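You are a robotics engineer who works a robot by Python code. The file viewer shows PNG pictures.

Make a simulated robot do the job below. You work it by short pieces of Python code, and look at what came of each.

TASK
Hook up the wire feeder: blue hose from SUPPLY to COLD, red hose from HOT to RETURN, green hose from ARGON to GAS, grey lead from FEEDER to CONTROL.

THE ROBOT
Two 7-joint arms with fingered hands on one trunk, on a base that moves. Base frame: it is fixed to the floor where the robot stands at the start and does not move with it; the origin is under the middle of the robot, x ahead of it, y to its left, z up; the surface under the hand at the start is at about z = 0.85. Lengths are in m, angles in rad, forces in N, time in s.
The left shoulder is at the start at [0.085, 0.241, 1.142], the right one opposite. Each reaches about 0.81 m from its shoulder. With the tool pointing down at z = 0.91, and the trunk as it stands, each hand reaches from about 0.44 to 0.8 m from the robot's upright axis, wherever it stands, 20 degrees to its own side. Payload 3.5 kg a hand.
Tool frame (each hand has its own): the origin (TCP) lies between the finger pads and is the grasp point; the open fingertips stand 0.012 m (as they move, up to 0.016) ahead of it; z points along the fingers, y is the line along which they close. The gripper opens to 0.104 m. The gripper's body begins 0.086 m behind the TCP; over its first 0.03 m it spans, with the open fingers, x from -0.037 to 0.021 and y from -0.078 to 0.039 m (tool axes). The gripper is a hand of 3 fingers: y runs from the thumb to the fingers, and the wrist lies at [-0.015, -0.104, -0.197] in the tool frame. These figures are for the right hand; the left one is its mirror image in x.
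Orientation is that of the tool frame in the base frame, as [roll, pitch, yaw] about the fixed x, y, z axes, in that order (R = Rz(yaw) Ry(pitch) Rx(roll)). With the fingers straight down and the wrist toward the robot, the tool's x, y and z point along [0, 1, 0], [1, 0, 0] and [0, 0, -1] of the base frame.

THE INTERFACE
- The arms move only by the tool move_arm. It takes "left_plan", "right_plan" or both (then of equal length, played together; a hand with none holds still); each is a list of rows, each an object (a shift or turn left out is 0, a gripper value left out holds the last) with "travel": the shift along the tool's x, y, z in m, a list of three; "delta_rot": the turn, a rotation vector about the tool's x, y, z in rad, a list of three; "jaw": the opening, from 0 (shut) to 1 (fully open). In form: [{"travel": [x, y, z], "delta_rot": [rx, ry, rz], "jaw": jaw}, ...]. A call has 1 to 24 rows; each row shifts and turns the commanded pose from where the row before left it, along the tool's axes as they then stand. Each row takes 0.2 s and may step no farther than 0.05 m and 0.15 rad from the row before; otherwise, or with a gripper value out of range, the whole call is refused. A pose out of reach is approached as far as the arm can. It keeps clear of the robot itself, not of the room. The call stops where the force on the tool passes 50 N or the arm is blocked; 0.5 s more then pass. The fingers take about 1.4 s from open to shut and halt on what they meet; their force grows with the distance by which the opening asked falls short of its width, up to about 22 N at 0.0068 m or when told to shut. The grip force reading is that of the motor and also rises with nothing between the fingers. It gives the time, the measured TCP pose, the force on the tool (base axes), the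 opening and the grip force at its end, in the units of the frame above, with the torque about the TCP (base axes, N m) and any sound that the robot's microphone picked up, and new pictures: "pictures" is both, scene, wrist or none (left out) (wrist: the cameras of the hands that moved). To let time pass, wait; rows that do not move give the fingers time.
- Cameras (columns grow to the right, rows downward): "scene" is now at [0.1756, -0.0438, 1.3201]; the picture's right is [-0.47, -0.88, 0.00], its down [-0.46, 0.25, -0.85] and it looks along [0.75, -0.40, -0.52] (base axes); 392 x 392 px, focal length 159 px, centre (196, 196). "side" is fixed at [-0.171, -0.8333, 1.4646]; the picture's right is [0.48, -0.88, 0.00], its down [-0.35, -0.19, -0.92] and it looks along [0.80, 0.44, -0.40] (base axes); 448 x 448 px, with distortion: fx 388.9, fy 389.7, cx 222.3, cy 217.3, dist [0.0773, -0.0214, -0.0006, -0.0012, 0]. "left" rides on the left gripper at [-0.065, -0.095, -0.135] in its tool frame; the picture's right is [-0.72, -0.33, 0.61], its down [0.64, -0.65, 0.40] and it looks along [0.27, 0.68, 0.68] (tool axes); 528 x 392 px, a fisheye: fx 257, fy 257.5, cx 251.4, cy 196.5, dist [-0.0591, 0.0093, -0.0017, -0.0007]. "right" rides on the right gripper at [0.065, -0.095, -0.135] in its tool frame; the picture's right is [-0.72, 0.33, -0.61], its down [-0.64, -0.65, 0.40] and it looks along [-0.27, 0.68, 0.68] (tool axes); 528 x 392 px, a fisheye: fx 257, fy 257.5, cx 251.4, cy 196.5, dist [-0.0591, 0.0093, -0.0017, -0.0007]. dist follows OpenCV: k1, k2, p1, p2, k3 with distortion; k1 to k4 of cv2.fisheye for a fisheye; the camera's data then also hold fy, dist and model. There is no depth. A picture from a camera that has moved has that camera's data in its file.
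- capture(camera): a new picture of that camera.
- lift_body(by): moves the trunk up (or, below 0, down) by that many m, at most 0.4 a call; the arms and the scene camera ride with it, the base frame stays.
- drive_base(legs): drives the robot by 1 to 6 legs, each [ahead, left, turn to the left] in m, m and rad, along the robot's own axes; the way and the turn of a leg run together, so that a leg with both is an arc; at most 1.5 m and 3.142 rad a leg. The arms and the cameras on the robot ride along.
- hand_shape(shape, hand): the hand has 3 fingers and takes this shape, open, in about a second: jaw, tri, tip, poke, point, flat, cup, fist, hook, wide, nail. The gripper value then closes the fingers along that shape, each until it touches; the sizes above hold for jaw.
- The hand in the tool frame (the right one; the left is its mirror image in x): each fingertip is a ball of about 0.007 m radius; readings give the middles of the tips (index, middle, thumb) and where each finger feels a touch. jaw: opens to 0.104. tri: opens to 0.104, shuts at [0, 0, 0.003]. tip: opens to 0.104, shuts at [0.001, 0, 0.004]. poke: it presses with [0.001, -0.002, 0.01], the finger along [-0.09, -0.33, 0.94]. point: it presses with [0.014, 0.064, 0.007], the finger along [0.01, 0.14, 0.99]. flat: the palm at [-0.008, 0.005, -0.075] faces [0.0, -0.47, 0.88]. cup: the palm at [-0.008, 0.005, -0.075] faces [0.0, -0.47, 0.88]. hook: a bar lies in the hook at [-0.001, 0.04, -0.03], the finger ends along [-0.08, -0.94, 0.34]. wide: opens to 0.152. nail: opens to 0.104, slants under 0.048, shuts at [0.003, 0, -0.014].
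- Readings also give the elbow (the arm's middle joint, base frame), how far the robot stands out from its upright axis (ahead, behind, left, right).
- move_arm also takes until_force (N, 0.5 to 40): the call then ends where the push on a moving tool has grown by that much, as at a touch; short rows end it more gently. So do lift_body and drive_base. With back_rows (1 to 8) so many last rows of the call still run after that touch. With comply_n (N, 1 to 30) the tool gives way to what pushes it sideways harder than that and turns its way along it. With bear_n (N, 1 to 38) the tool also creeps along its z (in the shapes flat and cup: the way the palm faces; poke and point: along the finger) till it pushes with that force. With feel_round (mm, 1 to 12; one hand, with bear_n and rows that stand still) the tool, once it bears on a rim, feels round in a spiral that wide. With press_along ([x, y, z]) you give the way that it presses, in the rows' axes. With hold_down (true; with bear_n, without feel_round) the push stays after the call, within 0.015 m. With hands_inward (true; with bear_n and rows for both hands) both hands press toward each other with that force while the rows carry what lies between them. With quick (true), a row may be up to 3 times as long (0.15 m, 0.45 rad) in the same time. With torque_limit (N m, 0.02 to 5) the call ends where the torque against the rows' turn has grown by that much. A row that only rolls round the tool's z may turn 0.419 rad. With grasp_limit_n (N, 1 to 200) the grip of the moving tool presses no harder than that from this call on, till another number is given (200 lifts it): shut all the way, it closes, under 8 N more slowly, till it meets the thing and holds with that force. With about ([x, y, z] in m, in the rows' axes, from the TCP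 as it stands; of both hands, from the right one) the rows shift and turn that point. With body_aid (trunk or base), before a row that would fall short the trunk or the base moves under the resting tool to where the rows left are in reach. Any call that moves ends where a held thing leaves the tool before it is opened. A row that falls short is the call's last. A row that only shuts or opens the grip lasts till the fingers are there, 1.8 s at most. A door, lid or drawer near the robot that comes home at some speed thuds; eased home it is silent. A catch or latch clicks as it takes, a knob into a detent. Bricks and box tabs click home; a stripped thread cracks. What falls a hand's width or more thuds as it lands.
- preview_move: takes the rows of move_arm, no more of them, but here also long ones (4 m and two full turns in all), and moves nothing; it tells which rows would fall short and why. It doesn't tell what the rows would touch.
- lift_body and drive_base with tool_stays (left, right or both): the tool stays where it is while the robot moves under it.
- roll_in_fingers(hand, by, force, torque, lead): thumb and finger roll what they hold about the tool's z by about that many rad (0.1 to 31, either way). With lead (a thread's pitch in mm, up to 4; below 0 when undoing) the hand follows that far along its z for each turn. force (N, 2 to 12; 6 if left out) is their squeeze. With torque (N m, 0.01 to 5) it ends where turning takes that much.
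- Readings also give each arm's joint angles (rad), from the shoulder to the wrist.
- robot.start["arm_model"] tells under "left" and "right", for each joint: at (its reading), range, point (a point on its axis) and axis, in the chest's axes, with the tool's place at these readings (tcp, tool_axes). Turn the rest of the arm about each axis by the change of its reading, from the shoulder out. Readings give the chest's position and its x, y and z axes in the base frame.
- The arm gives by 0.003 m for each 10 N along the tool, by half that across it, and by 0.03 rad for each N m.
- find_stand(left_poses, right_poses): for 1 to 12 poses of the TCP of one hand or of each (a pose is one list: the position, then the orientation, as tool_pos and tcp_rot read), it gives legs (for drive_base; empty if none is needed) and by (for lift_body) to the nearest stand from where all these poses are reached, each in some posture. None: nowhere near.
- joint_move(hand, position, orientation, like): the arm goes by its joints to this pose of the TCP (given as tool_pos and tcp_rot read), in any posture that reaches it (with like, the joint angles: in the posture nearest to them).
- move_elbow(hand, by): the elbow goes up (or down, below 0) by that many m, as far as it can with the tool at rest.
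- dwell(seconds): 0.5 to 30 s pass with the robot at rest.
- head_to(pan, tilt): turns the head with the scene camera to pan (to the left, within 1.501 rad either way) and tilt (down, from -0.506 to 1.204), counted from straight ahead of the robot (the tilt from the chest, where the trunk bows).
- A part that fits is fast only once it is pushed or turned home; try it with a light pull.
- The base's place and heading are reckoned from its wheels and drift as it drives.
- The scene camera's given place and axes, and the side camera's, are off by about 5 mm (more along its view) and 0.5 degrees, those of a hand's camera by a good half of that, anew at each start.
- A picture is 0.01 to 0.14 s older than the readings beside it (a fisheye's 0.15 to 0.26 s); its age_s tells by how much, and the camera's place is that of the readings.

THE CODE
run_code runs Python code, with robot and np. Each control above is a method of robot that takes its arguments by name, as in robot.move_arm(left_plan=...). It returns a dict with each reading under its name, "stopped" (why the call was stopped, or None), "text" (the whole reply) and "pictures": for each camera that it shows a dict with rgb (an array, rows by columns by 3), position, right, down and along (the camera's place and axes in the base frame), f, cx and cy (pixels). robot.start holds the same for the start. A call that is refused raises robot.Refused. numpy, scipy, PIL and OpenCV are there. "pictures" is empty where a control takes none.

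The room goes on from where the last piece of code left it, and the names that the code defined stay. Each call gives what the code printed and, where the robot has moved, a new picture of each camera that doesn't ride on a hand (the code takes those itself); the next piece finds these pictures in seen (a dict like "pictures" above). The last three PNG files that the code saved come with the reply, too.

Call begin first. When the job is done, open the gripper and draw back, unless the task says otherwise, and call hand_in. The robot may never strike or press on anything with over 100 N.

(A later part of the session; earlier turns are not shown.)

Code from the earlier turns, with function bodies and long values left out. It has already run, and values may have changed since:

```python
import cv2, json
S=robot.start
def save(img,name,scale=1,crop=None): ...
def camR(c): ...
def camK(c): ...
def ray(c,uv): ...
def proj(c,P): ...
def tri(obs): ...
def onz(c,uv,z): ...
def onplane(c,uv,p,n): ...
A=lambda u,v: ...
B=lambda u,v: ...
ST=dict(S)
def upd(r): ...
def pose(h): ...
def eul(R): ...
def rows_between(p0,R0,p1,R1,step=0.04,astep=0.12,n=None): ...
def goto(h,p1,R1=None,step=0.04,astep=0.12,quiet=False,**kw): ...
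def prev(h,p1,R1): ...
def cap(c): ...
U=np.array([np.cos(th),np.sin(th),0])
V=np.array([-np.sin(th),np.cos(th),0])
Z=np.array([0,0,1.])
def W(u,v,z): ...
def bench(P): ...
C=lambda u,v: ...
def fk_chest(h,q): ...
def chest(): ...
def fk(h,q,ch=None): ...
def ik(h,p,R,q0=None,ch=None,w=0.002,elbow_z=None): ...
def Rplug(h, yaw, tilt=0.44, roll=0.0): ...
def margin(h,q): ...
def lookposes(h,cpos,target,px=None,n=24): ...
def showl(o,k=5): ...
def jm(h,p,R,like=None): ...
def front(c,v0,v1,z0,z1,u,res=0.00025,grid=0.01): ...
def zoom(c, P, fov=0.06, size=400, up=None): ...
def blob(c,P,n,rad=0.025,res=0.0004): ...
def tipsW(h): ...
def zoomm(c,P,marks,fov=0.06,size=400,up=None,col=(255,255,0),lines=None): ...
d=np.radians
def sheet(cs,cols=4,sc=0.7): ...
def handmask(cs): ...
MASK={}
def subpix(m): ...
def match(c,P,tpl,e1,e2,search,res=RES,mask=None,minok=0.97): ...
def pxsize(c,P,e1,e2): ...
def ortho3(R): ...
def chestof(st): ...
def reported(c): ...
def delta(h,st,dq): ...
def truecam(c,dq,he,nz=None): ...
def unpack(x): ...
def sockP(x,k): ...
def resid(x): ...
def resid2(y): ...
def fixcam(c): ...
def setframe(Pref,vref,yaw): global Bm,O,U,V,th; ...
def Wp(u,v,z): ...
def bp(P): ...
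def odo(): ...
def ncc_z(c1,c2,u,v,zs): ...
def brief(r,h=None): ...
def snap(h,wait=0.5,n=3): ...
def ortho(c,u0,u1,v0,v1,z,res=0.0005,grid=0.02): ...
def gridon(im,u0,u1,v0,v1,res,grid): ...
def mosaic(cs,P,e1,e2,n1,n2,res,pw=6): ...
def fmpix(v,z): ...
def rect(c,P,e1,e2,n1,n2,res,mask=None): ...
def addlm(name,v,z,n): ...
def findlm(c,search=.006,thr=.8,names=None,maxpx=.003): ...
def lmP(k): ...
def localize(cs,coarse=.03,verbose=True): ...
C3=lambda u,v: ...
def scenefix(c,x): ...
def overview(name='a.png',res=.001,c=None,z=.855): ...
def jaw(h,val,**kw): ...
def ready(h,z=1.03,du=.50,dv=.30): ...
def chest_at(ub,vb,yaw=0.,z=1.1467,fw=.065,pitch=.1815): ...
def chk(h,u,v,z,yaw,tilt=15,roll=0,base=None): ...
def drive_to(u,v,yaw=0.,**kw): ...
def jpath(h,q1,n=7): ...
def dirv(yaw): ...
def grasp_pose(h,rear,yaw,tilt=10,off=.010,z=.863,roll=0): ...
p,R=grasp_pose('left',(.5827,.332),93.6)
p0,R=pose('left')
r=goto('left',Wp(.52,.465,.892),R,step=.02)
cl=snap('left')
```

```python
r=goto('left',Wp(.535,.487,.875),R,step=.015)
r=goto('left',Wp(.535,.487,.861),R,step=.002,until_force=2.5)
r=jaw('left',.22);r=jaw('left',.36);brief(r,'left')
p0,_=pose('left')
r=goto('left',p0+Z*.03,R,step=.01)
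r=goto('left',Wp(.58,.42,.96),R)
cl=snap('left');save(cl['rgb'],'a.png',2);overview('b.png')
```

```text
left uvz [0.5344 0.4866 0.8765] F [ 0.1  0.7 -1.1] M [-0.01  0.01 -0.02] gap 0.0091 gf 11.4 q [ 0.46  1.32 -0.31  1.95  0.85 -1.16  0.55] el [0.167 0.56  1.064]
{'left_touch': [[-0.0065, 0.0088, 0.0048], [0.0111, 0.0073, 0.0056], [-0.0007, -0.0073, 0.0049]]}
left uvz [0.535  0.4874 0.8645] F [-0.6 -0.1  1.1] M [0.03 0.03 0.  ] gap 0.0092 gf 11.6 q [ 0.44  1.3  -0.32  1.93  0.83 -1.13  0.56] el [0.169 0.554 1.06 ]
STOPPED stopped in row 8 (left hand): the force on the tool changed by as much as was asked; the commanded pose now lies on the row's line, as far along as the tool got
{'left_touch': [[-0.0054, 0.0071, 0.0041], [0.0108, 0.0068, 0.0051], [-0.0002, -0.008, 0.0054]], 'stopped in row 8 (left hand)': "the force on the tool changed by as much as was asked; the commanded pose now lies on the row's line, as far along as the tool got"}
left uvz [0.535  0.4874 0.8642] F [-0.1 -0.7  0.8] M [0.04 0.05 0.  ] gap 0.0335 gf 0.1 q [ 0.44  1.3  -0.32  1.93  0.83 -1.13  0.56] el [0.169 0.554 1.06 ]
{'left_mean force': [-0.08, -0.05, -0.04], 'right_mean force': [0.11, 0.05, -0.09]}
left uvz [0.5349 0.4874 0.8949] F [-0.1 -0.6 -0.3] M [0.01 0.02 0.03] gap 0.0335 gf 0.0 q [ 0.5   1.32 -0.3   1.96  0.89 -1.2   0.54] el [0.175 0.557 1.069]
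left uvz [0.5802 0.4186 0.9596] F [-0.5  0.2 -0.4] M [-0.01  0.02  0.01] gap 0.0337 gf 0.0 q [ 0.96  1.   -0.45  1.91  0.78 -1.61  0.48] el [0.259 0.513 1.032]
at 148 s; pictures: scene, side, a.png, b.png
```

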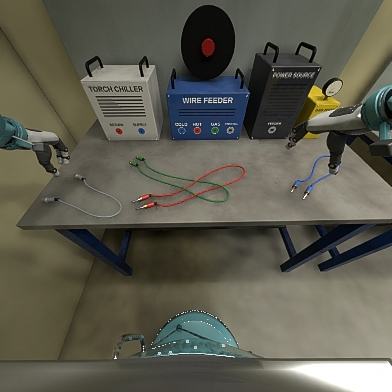

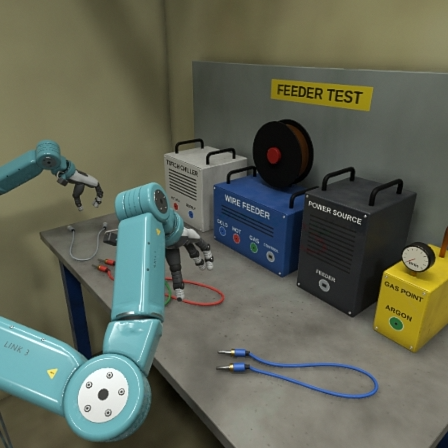

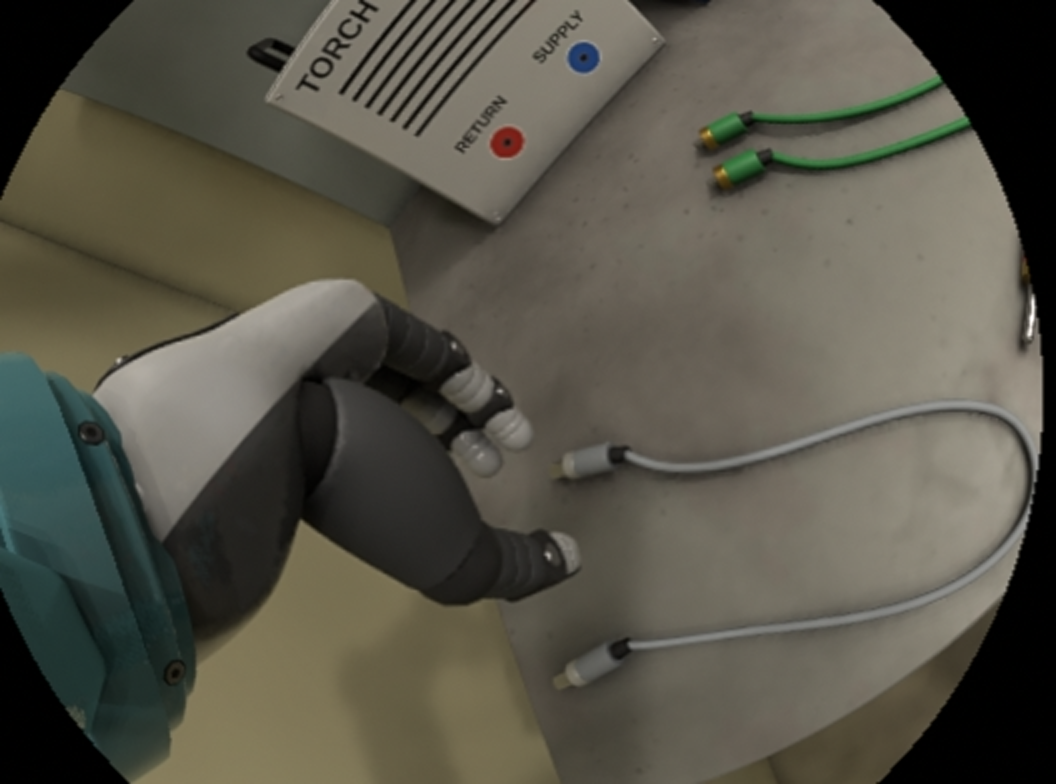

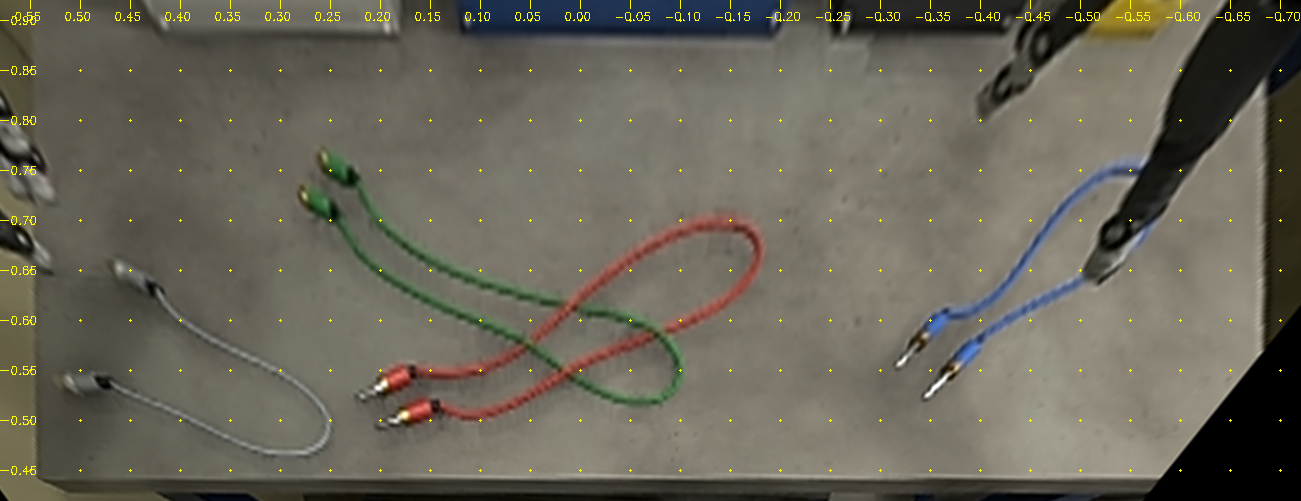

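```python
def colmask(im,col):
    f=im.astype(np.float32);r,g,b=f[...,0],f[...,1],f[...,2];s=r+g+b+1
    if col=='blue': return (b-r)/s
    if col=='red': return np.minimum((r-g)/s,(r-2*g+b+.25*s)/s)*.8
    if col=='green': return (g-np.maximum(r,b))/s*1.3
    if col=='brass': return np.minimum((r-b)/s,(g-b)/s*1.6)*np.clip((r-g)/s*30+1,0,1)
def findplug(c,col,guess,yaw=None,half=.05,z=.8585,name='a.png',show=True):
    res=.00025;n=int(2*half/res)+1
    im,ok=rect(c,Wp(guess[0],guess[1],z),-V,-U,n,n,res,mask=MASK[c['name']+'circ'])
    mb=np.clip(colmask(im,col)/.12,0,1);mc=np.clip((colmask(im,'brass')-.08)/.08,0,1)*(1-mb)
    mb=cv2.GaussianBlur(mb,(0,0),1.5);mc=cv2.GaussianBlur(mc,(0,0),1.5)
    def samp(m,x,ss,tt):
        a=x[2];du=np.cos(a)*ss-np.sin(a)*tt+x[0];dv=np.sin(a)*ss+np.cos(a)*tt+x[1]
        return cv2.remap(m,((n-1)/2-dv/res).astype(np.float32),((n-1)/2-du/res).astype(np.float32),cv2.INTER_LINEAR)
    gb=np.meshgrid(np.linspace(.001,.023,16),np.linspace(-.008,.008,13));gc=np.meshgrid(np.linspace(.025,.031,5),np.linspace(-.008,.008,13))
    go=np.meshgrid(np.linspace(.001,.031,16),np.array([-.0115,-.0105,-.0095,.0095,.0105,.0115]))
    def score(x): return -(samp(mb,x,*gb).mean()+.4*samp(mc,x,*gc).mean()-.5*samp(np.maximum(mb,mc),x,*go).mean()-.3*samp(mb,x,*gc).mean())
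    from scipy.optimize import minimize
    cand=[]
    for a in (np.arange(0,360,15) if yaw is None else yaw+np.arange(-30,31,10)):
        for du in np.arange(-.015,.0151,.005):
            for dv in np.arange(-.015,.0151,.005):
                x=np.array([du-.012*np.cos(d(a)),dv-.012*np.sin(d(a)),d(a)]);cand.append((score(x),x))
    cand.sort(key=lambda t:t[0]);sc_=np.array([.002,.002,.1])
    best=min((minimize(lambda y:score(x+y*sc_),np.zeros(3),method='Nelder-Mead',options=dict(initial_simplex=np.vstack([np.zeros(3),np.eye(3)]),xatol=.01,fatol=1e-5)) for _,x in cand[:1]),key=lambda s:s.fun)
    x=cand[0][1]+best.x*sc_
    rear=np.array(guess[:2])+x[:2];yw=(np.degrees(x[2])+180)%360-180
    if show:
        im=im.copy();a=x[2]
        def px(s,t): return (int(round((n-1)/2-(np.sin(a)*s+np.cos(a)*t+x[1])/res)),int(round((n-1)/2-(np.cos(a)*s-np.sin(a)*t+x[0])/res)))
        cv2.polylines(im,[np.array([px(0,-.0085),px(.032,-.0085),px(.032,.0085),px(0,.0085)])],True,(255,255,255),1);cv2.line(im,px(.032,0),px(.045,0),(255,0,255),1)
        im=gridon(im,guess[0]-half,guess[0]+half,guess[1]-half,guess[1]+half,res,.02);save(im,name,1.5)
    print(col,'rear',rear,'yaw %.1f'%yw,'score %.2f'%-best.fun);return rear,yw
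r=ready('left',z=1.05,du=.45,dv=.35)
for base in [(.03,.03),(.12,-.05)]:
    chk('right',.59,-.347,.864,-39,0,base=base);chk('right',.79,-.08,.864,-84,0,base=base);chk('right',.77,-.12,.864,-70,0,base=base)
r=drive_to(.12,-.07)
r=goto('right',Wp(.60,-.36,.95),Rplug('right',d(-39),0));jaw('right',.29)
cr=snap('right');cl=snap('left',0);localize([cl,cr])
save(cr['rgb'],'b.png',2)
rear,yw=findplug(cr,'blue',(.592,-.347),141)
```

```text
left uvz [0.4743 0.3773 1.0508] F [0.6 0.4 0.3] M [0.01 0.   0.03] gap 0.0337 gf 0.0 q [ 0.9   1.3  -0.16  2.25  1.36 -1.57  0.14] el [0.198 0.559 1.088]
right (0.59, -0.347, 0.864, -39) base (0.03, 0.03) q [ 0.88  0.9  -0.41  1.37  1.44 -1.36 -0.79] err 0.000 0.000 marg 0.65 el [ 0.26 -0.44  1.01]
right (0.79, -0.08, 0.864, -84) base (0.03, 0.03) q [ 1.54 -0.1  -0.88  0.21  0.7  -0.86  0.21] err 0.004 0.008 marg 0.18 el [ 0.41 -0.16  1.1 ]
right (0.77, -0.12, 0.864, -70) base (0.03, 0.03) q [ 1.4   0.14 -0.78  0.63  0.81 -1.01 -0.06] err 0.000 0.000 marg 0.54 el [ 0.4  -0.23  1.06]
right (0.59, -0.347, 0.864, -39) base (0.12, -0.05) q [ 0.58  1.1  -0.4   1.96  1.42 -1.16 -0.38] err 0.000 0.000 marg 0.55 el [ 0.29 -0.55  1.02]
right (0.79, -0.08, 0.864, -84) base (0.12, -0.05) q [ 1.24  0.05 -0.89  1.11  0.4  -1.31  0.66] err 0.000 0.000 marg 0.45 el [ 0.48 -0.28  1.01]
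right (0.77, -0.12, 0.864, -70) base (0.12, -0.05) q [ 1.16  0.22 -0.83  1.32  0.58 -1.29  0.39] err 0.000 0.000 marg 0.63 el [ 0.46 -0.34  0.99]
left uvz [0.5693 0.2795 1.0507] F [0.1 1.  0.5] M [-0.02 -0.03  0.01] gap 0.0337 gf 0.1 q [ 0.89  1.3  -0.16  2.25  1.36 -1.58  0.14] el [0.294 0.459 1.09 ]
right uvz [ 0.6219 -0.3701  1.0285] F [0.4 0.3 0.3] M [ 0.01 -0.01  0.04] gap 0.104 gf 0.0 q [ 1.16  0.98 -0.49  2.13  1.11 -1.67  0.18] el [ 0.359 -0.557  1.058]
base [ 0.1175 -0.0705 -0.0178]
right uvz [ 0.598  -0.3613  0.9512] F [-0.2  0.2  0.3] M [-0.01  0.01  0.01] gap 0.104 gf 0.1 q [ 0.86  1.05 -0.38  1.97  1.49 -1.41 -0.27] el [ 0.318 -0.569  1.028]
loc n 17 shift [-0.0012  0.0003] dyaw -0.0005 med px 0.12 sd [0.0003 0.0002 0.0024]
loc n 21 shift [-0.      0.0001] dyaw -0.0002 med px 0.12 sd [0.0003 0.0002 0.002 ]
blue rear [ 0.5989 -0.3565] yaw 138.1 score 1.25
at 155 s; pictures: scene, side, b.png, a.png
```

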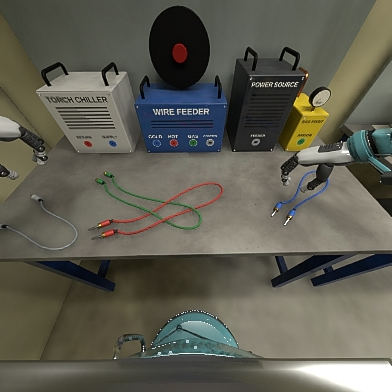

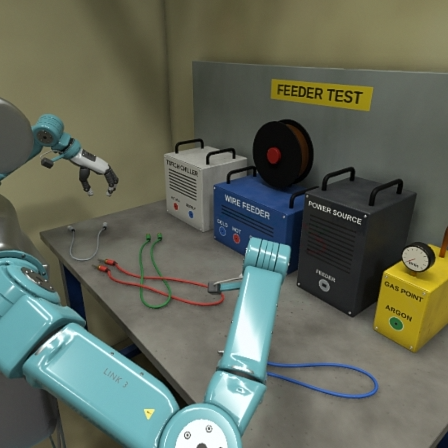

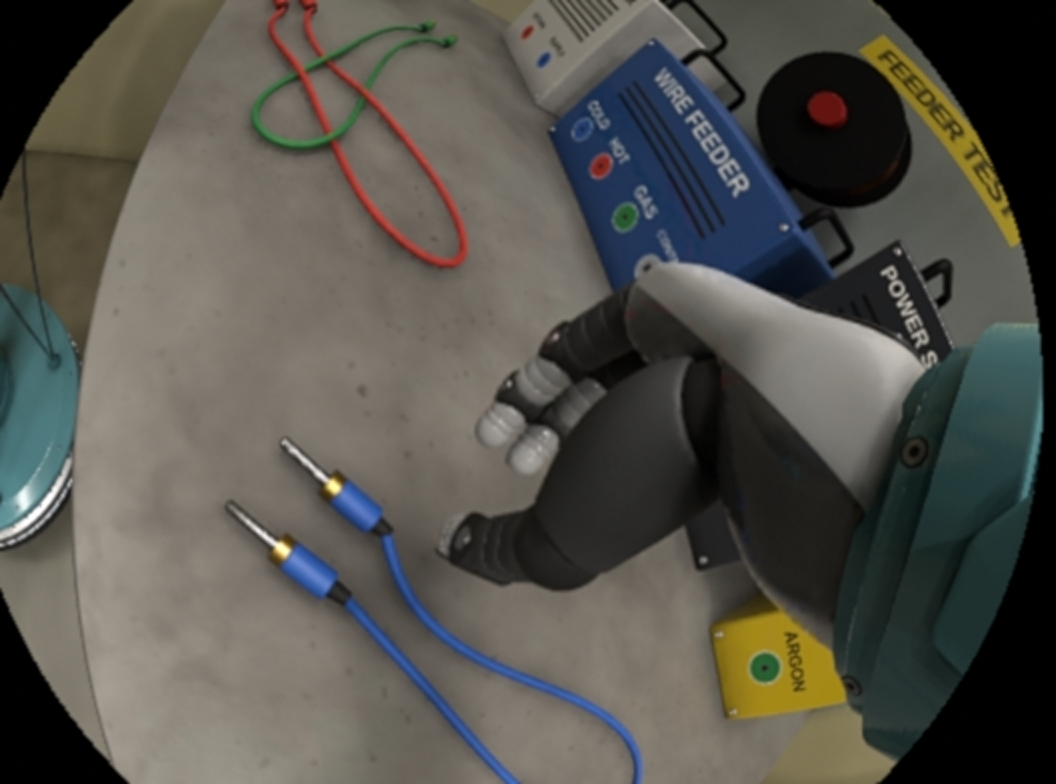

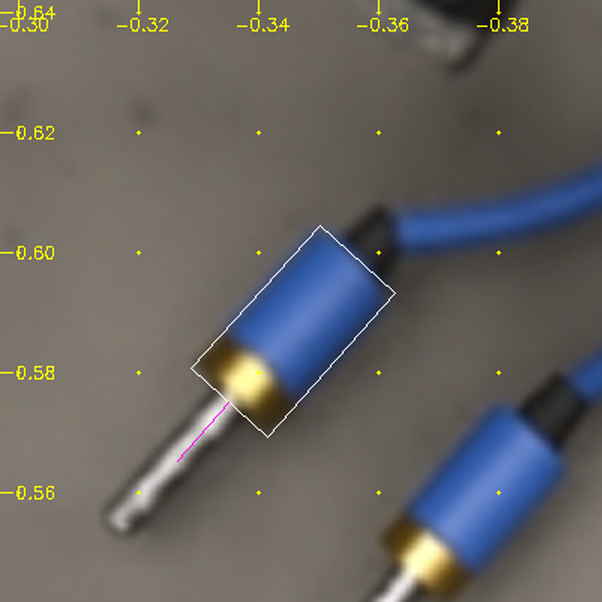

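```python
def touch(h): 
    return {k:v for k,v in ST.items() if k==h+'_touch'}
_upd=upd
def upd(r):
    for k in('left_touch','right_touch','left_mean force','right_mean force'): ST.pop(k,None)
    return _upd(r)
def brief(r,h=None):
    for hh in ([h] if h else ['left','right']):
        print(hh,'uvz',bp(ST[hh+'_tool_pos']),'F',bench(ST.get(hh+'_mean force',ST[hh+'_contact_force'])).round(1),'M',bench(ST[hh+'_moment']).round(2),'gap',ST[hh+'_finger_gap'],'gf',ST[hh+'_grip_force'],'q',np.round(ST[hh+'_joint angles'],2),'el',bp(ST[hh+'_elbow']).round(2),ST.get(hh+'_touch',''))
    if r is not None:
        if r.get('stopped'): print('STOPPED',r['stopped'][:110])
        extra={k:v for k,v in r.items() if k not in S and k!='pictures' and not any(w in k for w in('allow a turn','_touch','mean force','stopped in row'))}
        if extra: print(extra)
def descend(h,p,R,f=2.):
    goto(h,p+Z*.035,R,quiet=True);goto(h,p+Z*.008,R,step=.01,quiet=True)
    upd(robot.dwell(seconds=.5))
    return goto(h,p-Z*.004,R,step=.0015,until_force=f)
p=Wp(rear[0],rear[1],.8615)+dirv(yw)*.018;R=Rplug('right',d(yw-180),0)
r=descend('right',p,R)
cr=snap('right');print(bp(cr['ttool'][0]),bp(p))
save(cr['rgb'],'a.png',3,(130,130,400,330))
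```

```text
right uvz [ 0.5871 -0.3445  0.8625] F [ 0.3  0.7 -0.4] M [ 0.02  0.02 -0.04] gap 0.0318 gf 0.1 q [ 0.61  1.05 -0.42  2.04  1.3  -1.19 -0.23] el [ 0.29 -0.56  1.  ] [None, None, [0.0043, -0.0262, 0.0129]]
STOPPED stopped in row 8 (right hand): the force on the tool changed by as much as was asked; the commanded pose now l
[ 0.5874 -0.345   0.8613] [ 0.5855 -0.3445  0.8615]
at 160 s; pictures: scene, side, a.png
```

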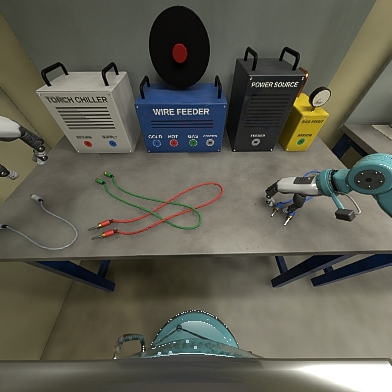

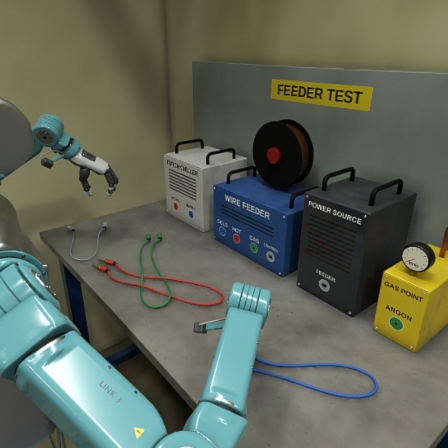

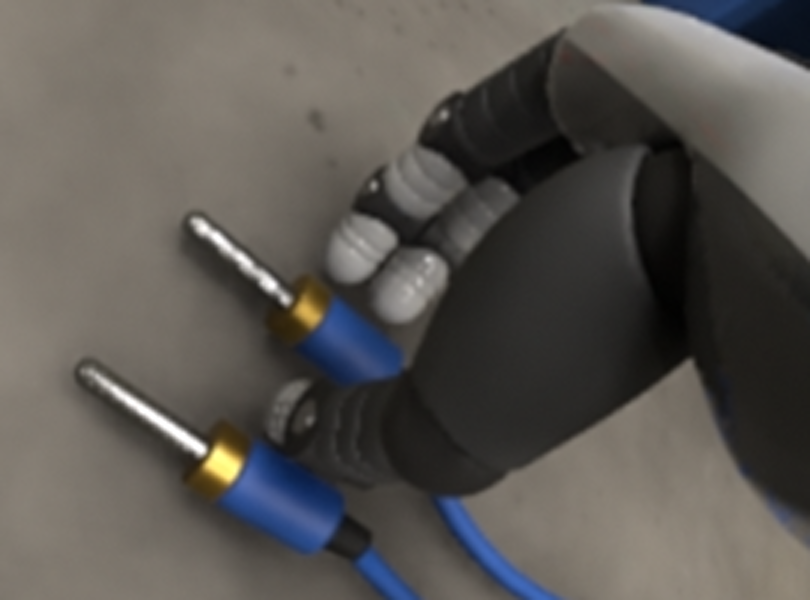

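```python
r=jaw('right',0.,grasp_limit_n=10);brief(r,'right')
p0,R=pose('right')
r=goto('right',p0+Z*.03,R,step=.008)
c1=snap('right')
ims=[c1['rgb'][200:310,180:300]]
for f in (16,25):
    r=jaw('right',0.,grasp_limit_n=f);r=upd(robot.dwell(seconds=1.));brief(r,'right');print(ST['right_fingertips'])
    ims.append(snap('right')['rgb'][200:310,180:300])
r=upd(robot.dwell(seconds=5.));brief(r,'right');ims.append(snap('right')['rgb'][200:310,180:300])
save(np.vstack([np.hstack(ims[:2]),np.hstack(ims[2:])]),'a.png',4)
```

```text
right uvz [ 0.587  -0.3445  0.8628] F [-0.3 -0.   1.6] M [-0.01  0.04 -0.01] gap 0.0122 gf 10.0 q [ 0.61  1.05 -0.42  2.04  1.3  -1.19 -0.23] el [ 0.29 -0.56  1.  ] [[0.0058, 0.0075, 0.004], [-0.0105, 0.007, 0.0037], [0.0009, -0.0102, 0.0051]]
right uvz [ 0.586  -0.3446  0.8923] F [ 0.5 -0.8 -0.6] M [0.03 0.01 0.05] gap 0.0124 gf 10.2 q [ 0.67  1.06 -0.4   2.07  1.34 -1.25 -0.19] el [ 0.3  -0.57  1.01] [[0.0055, 0.0091, 0.0037], [-0.0105, 0.0071, 0.0036], [0.0005, -0.0078, 0.0037]]
right uvz [ 0.5859 -0.3445  0.8924] F [ 0.  -0.  -0.4] M [0.01 0.01 0.  ] gap 0.0118 gf 16.0 q [ 0.67  1.06 -0.4   2.07  1.34 -1.25 -0.19] el [ 0.3  -0.57  1.01] [[0.0056, 0.0083, 0.0028], [-0.0107, 0.008, 0.0038], [-0.0007, -0.008, 0.0029]]
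[[0.0055, 0.0116, 0.0032], [-0.0101, 0.0128, 0.004], [-0.0018, -0.0136, 0.0028]]
right uvz [ 0.5859 -0.3445  0.8924] F [ 0.1  0.  -0.4] M [ 0.01 -0.03  0.  ] gap 0.0108 gf 21.7 q [ 0.67  1.06 -0.4   2.07  1.34 -1.25 -0.19] el [ 0.3  -0.57  1.01] [[0.0055, 0.0088, 0.0021], [-0.011, 0.008, 0.0043], [0.0004, -0.0082, 0.0023]]
[[0.0045, 0.0129, 0.0038], [-0.0103, 0.0114, 0.0039], [0.0, -0.0121, 0.0036]]
right uvz [ 0.5859 -0.3445  0.8924] F [ 0.1 -0.1 -0.3] M [-0.03  0.01  0.05] gap 0.0105 gf 21.8 q [ 0.67  1.06 -0.4   2.07  1.34 -1.25 -0.19] el [ 0.3  -0.57  1.01] [[0.0058, 0.0087, 0.0031], [-0.0111, 0.0073, 0.0042], [-0.0002, -0.0082, 0.003]]
at 173 s; pictures: scene, side, a.png
```

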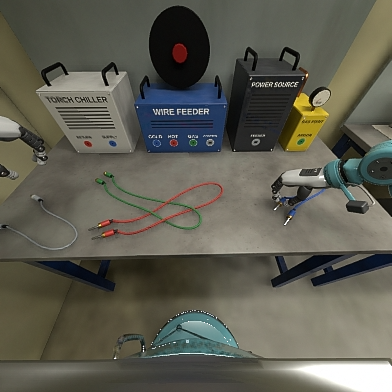

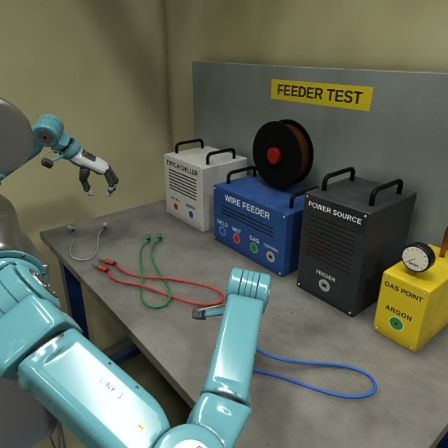

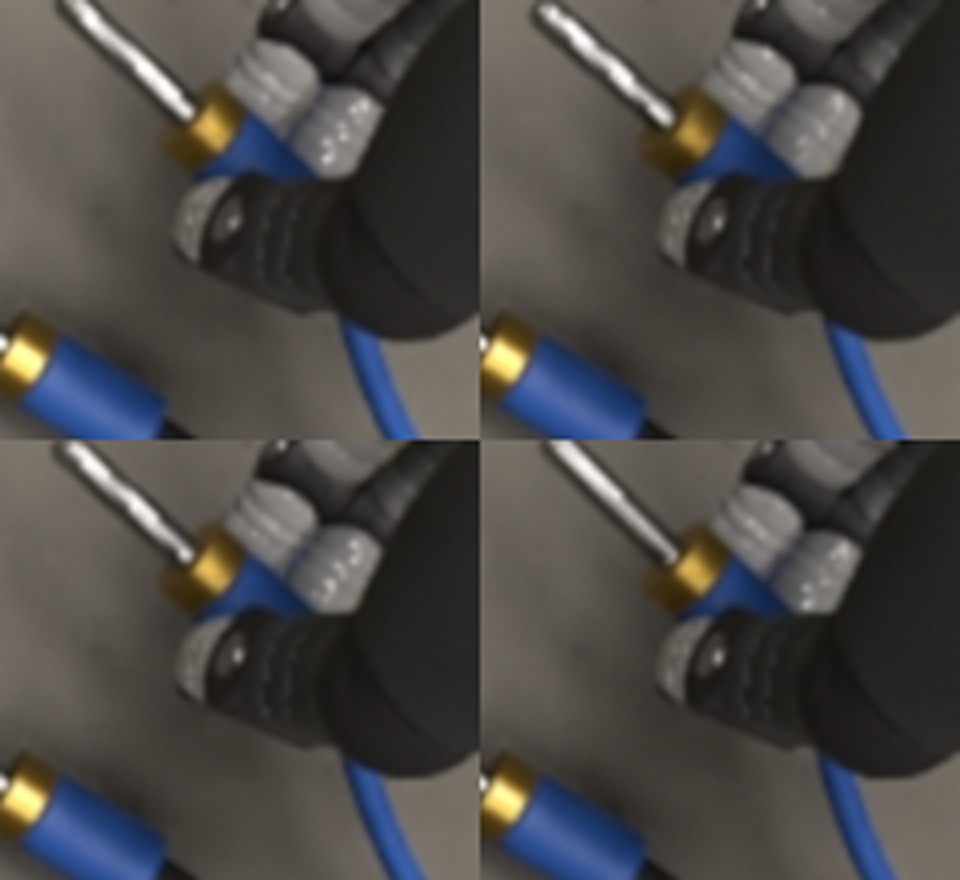

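```python
r=jaw('right',0.,grasp_limit_n=12)
r=goto('right',Wp(.70,-.31,.885),Rplug('right',d(-60),0),step=.02,astep=.06)
r=goto('right',Wp(.79,-.24,.885),Rplug('right',d(-75),0),step=.02,astep=.06)
cr=snap('right');save(cr['rgb'],'b.png',2);overview('a.png')
```

```text
right uvz [ 0.7002 -0.3077  0.8842] F [-0.3  0.2  0. ] M [-0.01 -0.02  0.01] gap 0.0106 gf 11.9 q [ 0.97  0.7  -0.6   1.72  0.97 -1.34  0.07] el [ 0.39 -0.5   0.98] [[0.0056, 0.0076, 0.0027], [-0.0107, 0.0075, 0.0039], [-0.0008, -0.0082, 0.0029]]
right uvz [ 0.7887 -0.2411  0.8848] F [-0.9 -0.2 -0.2] M [-0.   -0.02  0.01] gap 0.0107 gf 11.4 q [ 1.18  0.37 -0.72  1.33  0.67 -1.33  0.29] el [ 0.45 -0.41  1.  ] [[0.0072, 0.0081, 0.0029], [-0.0103, 0.0065, 0.0042], [-0.0006, -0.0086, 0.0018]]
at 178 s; pictures: scene, side, b.png, a.png
```

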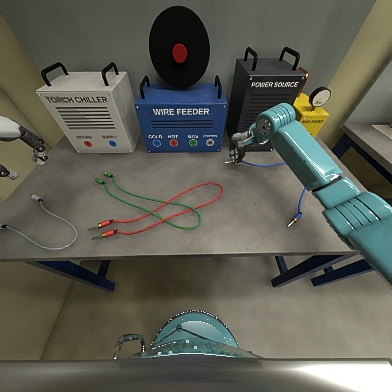

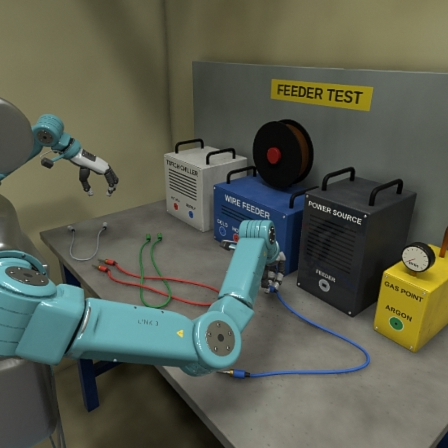

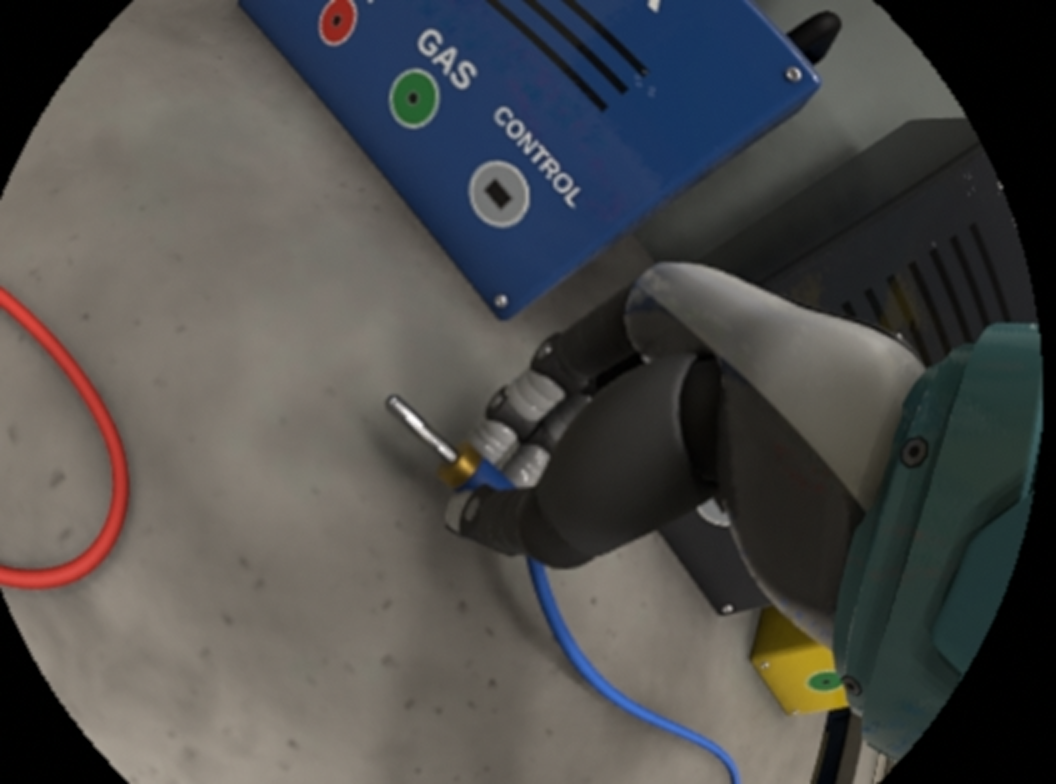

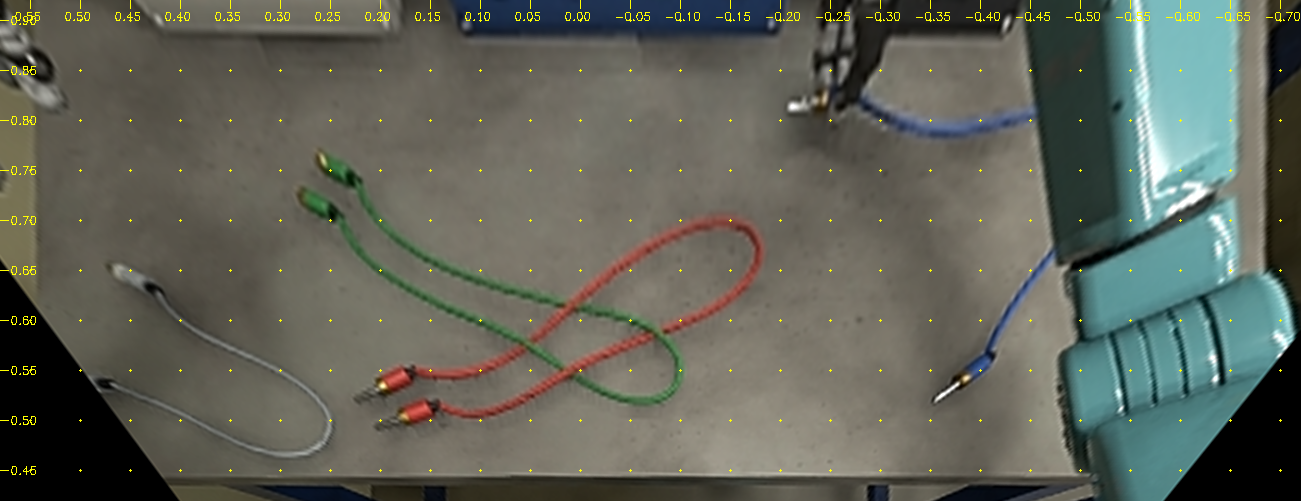

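```python
def setdown(h,u,v,R,zmin=.860,open_=.33,up=.06):
    goto(h,Wp(u,v,.873),R,step=.02,astep=.06,quiet=True)
    r=goto(h,Wp(u,v,zmin),R,step=.002,until_force=2.5)
    jaw(h,.22);r=jaw(h,open_)
    p0,_=pose(h);goto(h,p0+Z*.025,R,step=.008,quiet=True)
    return goto(h,p0+Z*up,R)
R=Rplug('right',d(-82),0)
r=goto('right',Wp(.80,-.17,.885),R,step=.02,astep=.06)
r=setdown('right',.80,-.17,R,up=.09)
r=goto('right',Wp(.58,-.42,.95),Rplug('right',d(-45),0));jaw('right',.30)
cr=snap('right');save(cr['rgb'],'b.png',2)
rear,yw=findplug(cr,'blue',(.555,-.395),130)
overview('c.png')
```

```text
right uvz [ 0.8008 -0.1706  0.8837] F [ 0.4 -0.6 -0.3] M [ 0.01  0.05 -0.01] gap 0.0107 gf 11.7 q [ 1.24  0.18 -0.78  1.21  0.49 -1.35  0.5 ] el [ 0.47 -0.35  1.  ] [[0.0065, 0.0079, 0.0023], [-0.0109, 0.0069, 0.0037], [-0.0006, -0.0076, 0.0029]]
right uvz [ 0.8027 -0.1699  0.8623] F [-0.2  0.3 -0.1] M [-0.01 -0.05  0.02] gap 0.0105 gf 12.3 q [ 1.21  0.17 -0.8   1.18  0.46 -1.3   0.5 ] el [ 0.47 -0.35  1.  ] [[0.0072, 0.0086, 0.0025], [-0.0108, 0.0072, 0.0037], [0.0002, -0.0081, 0.0028]]
STOPPED stopped in row 7 (right hand): the force on the tool changed by as much as was asked; the commanded pose now l
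right uvz [ 0.8025 -0.1704  0.9499] F [ 0.3 -0.6  0.8] M [-0.01  0.05  0.03] gap 0.0341 gf 0.0 q [ 1.35  0.16 -0.73  1.21  0.52 -1.47  0.48] el [ 0.49 -0.35  1.04] 
right uvz [ 0.5822 -0.4239  0.9533] F [-0.2 -0.1 -0.5] M [0.02 0.01 0.  ] gap 0.0341 gf 0.0 q [ 0.6   1.11 -0.06  1.96  1.51 -1.46 -0.33] el [ 0.28 -0.58  1.02] 
blue rear [ 0.5536 -0.4136] yaw 125.0 score 1.22
at 189 s; pictures: scene, side, b.png, a.png, c.png
```

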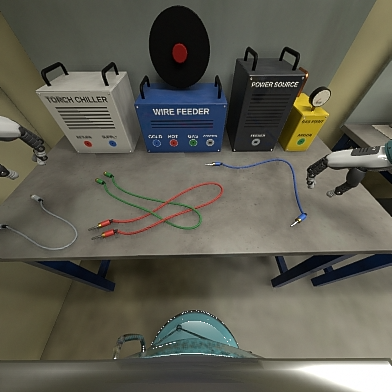

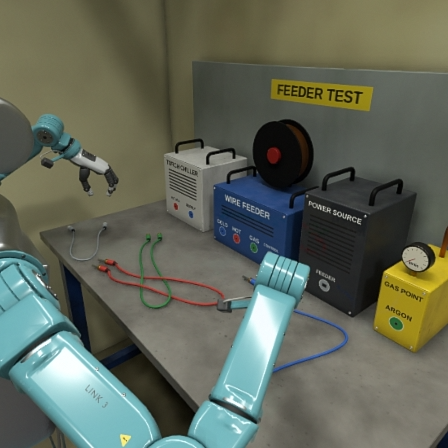

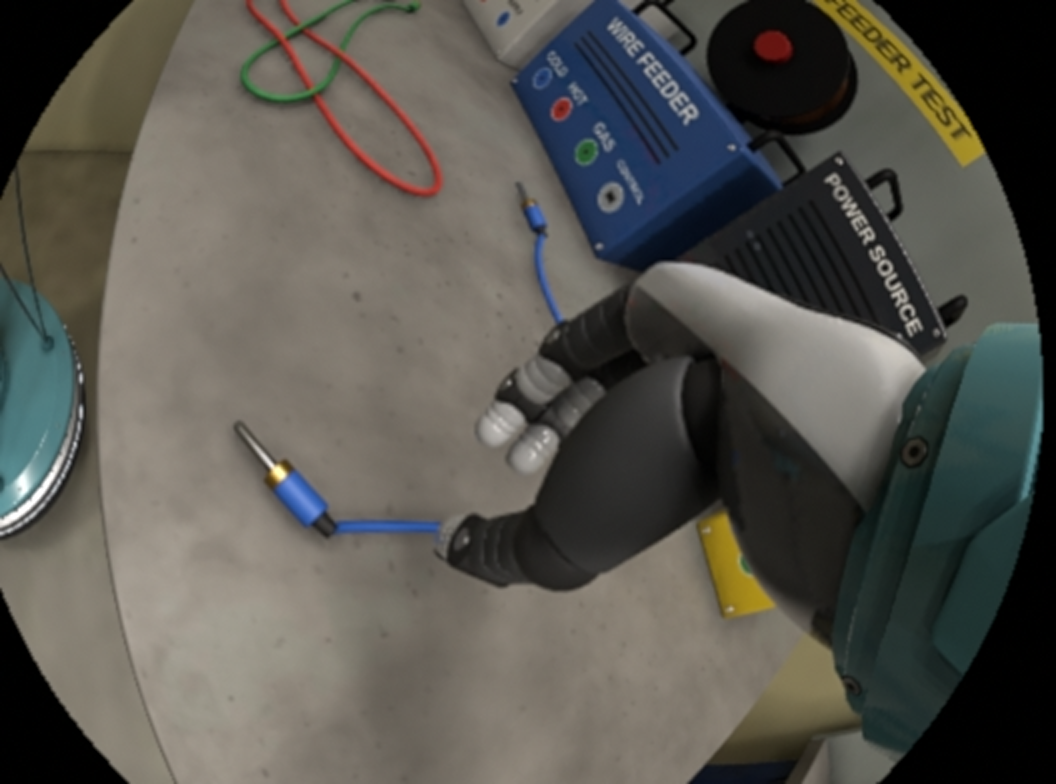

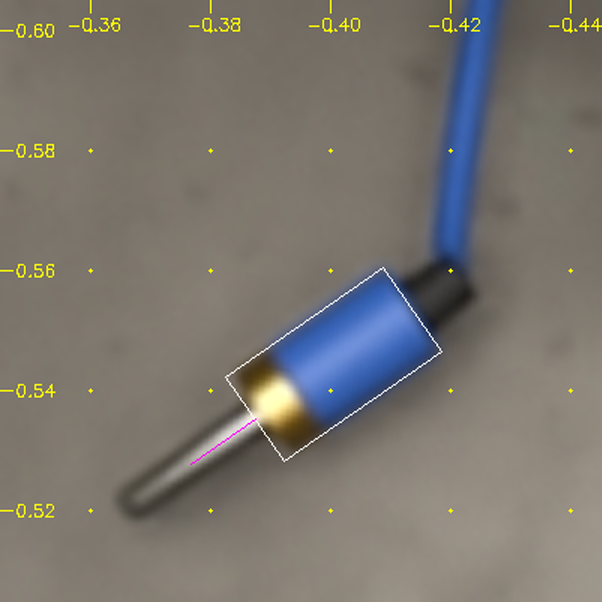

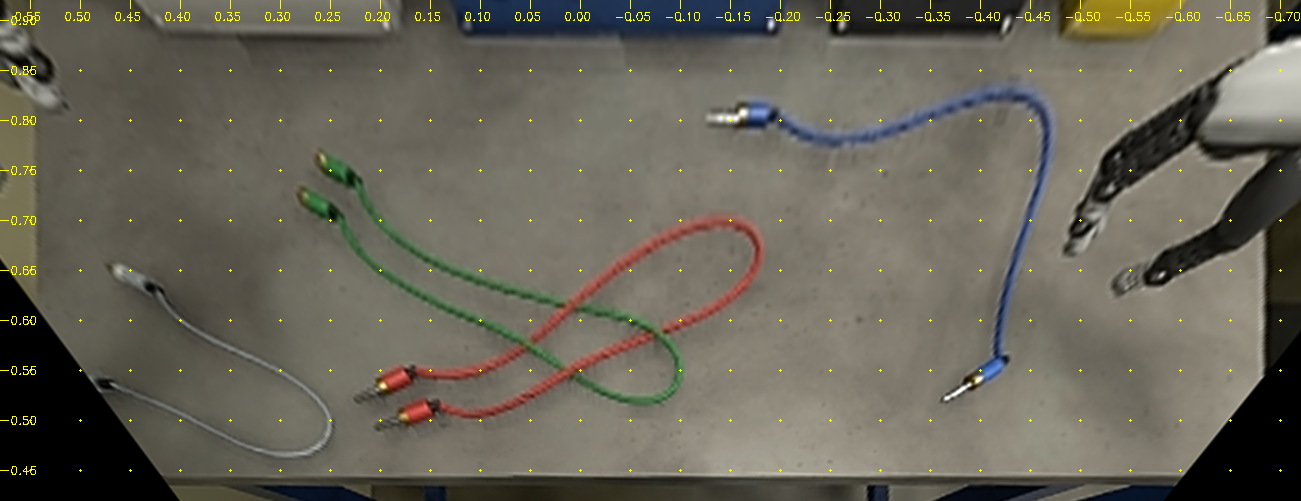

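```python
def grip(h,f=12,lift=.025):
    r=jaw(h,0.,grasp_limit_n=f);brief(r,h)
    p0,R=pose(h)
    if lift: r=goto(h,p0+Z*lift,R,step=.008)
    return r
p=Wp(rear[0],rear[1],.8625)+dirv(yw)*.018;R=Rplug('right',d(yw-180),0)
r=descend('right',p,R);r=grip('right')
r=goto('right',Wp(.66,-.28,.885),Rplug('right',d(-70),0),step=.02,astep=.06)
R=Rplug('right',d(-90),0)
r=goto('right',Wp(.735,-.255,.885),R,step=.02,astep=.06)
r=setdown('right',.735,-.255,R,up=.09)
r=goto('right',Wp(.60,-.16,.96),Rplug('right',d(-45),0))
cr=snap('right');save(cr['rgb'],'b.png',2)
save(ortho(cr,.46,.72,-.22,.1,.853,.0004),'a.png')
overview('c.png')
```

```text
right uvz [ 0.5431 -0.3993  0.8632] F [ 0.7 -0.2  0. ] M [0.03 0.03 0.  ] gap 0.032 gf 0.1 q [ 0.1   1.05  0.11  2.19  1.23 -1.23 -0.13] el [ 0.21 -0.58  0.99] [None, None, [0.0047, -0.0274, 0.0112]]
STOPPED stopped in row 9 (right hand): the force on the tool changed by as much as was asked; the commanded pose now l
right uvz [ 0.5431 -0.3993  0.8634] F [-0.2  0.1  1.1] M [-0.   -0.02  0.01] gap 0.0109 gf 11.7 q [ 0.1   1.05  0.11  2.19  1.23 -1.23 -0.13] el [ 0.21 -0.58  0.99] [[0.0068, 0.0069, 0.0044], [-0.0103, 0.0059, 0.005], [-0.0001, -0.0088, 0.0025]]
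right uvz [ 0.5437 -0.4009  0.8851] F [ 0.3  0.2 -1. ] M [-0.01 -0.04 -0.04] gap 0.0104 gf 12.2 q [ 0.14  1.09  0.13  2.21  1.28 -1.26 -0.09] el [ 0.22 -0.58  1.  ] [[0.0063, 0.0069, 0.0035], [-0.0113, 0.0063, 0.0041], [-0.0002, -0.0092, 0.003]]
right uvz [ 0.6611 -0.2798  0.886 ] F [ 0.1  0.  -0.4] M [-0.01  0.02 -0.01] gap 0.0105 gf 11.9 q [ 0.83  0.62 -0.51  1.97  0.73 -1.52  0.34] el [ 0.37 -0.48  0.95] [[0.0068, 0.0064, 0.0031], [-0.011, 0.0056, 0.0032], [-0.0006, -0.0096, 0.0029]]
right uvz [ 0.7345 -0.2547  0.8856] F [ 0.1 -0.4  0. ] M [ 0.04 -0.    0.01] gap 0.0105 gf 12.2 q [ 1.    0.39 -0.61  1.67  0.42 -1.58  0.59] el [ 0.43 -0.41  0.96] [[0.006, 0.0068, 0.0034], [-0.0117, 0.0058, 0.0041], [0.0007, -0.0092, 0.0034]]
right uvz [ 0.7326 -0.255   0.8631] F [-0.4  0.6 -0.1] M [-0.02  0.05  0.02] gap 0.0105 gf 12.1 q [ 0.95  0.4  -0.62  1.66  0.4  -1.52  0.6 ] el [ 0.41 -0.42  0.95] [[0.0067, 0.0074, 0.0026], [-0.0111, 0.0062, 0.0042], [0.0006, -0.0086, 0.0029]]
STOPPED stopped in row 7 (right hand): the force on the tool changed by as much as was asked; the commanded pose now l
right uvz [ 0.7326 -0.2522  0.9519] F [-0.   0.3 -0.4] M [ 0.01  0.04 -0.02] gap 0.0323 gf 0.0 q [ 1.13  0.36 -0.57  1.7   0.48 -1.74  0.58] el [ 0.45 -0.41  0.99] 
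right uvz [ 0.5999 -0.1616  0.9613] F [ 0.1 -0.2  0.3] M [-0.01  0.01 -0.03] gap 0.0323 gf 0.0 q [ 1.03  0.41 -0.59  2.1   0.92 -1.75  0.26] el [ 0.43 -0.42  0.96]
at 211 s; pictures: scene, side, b.png, a.png, c.png
```

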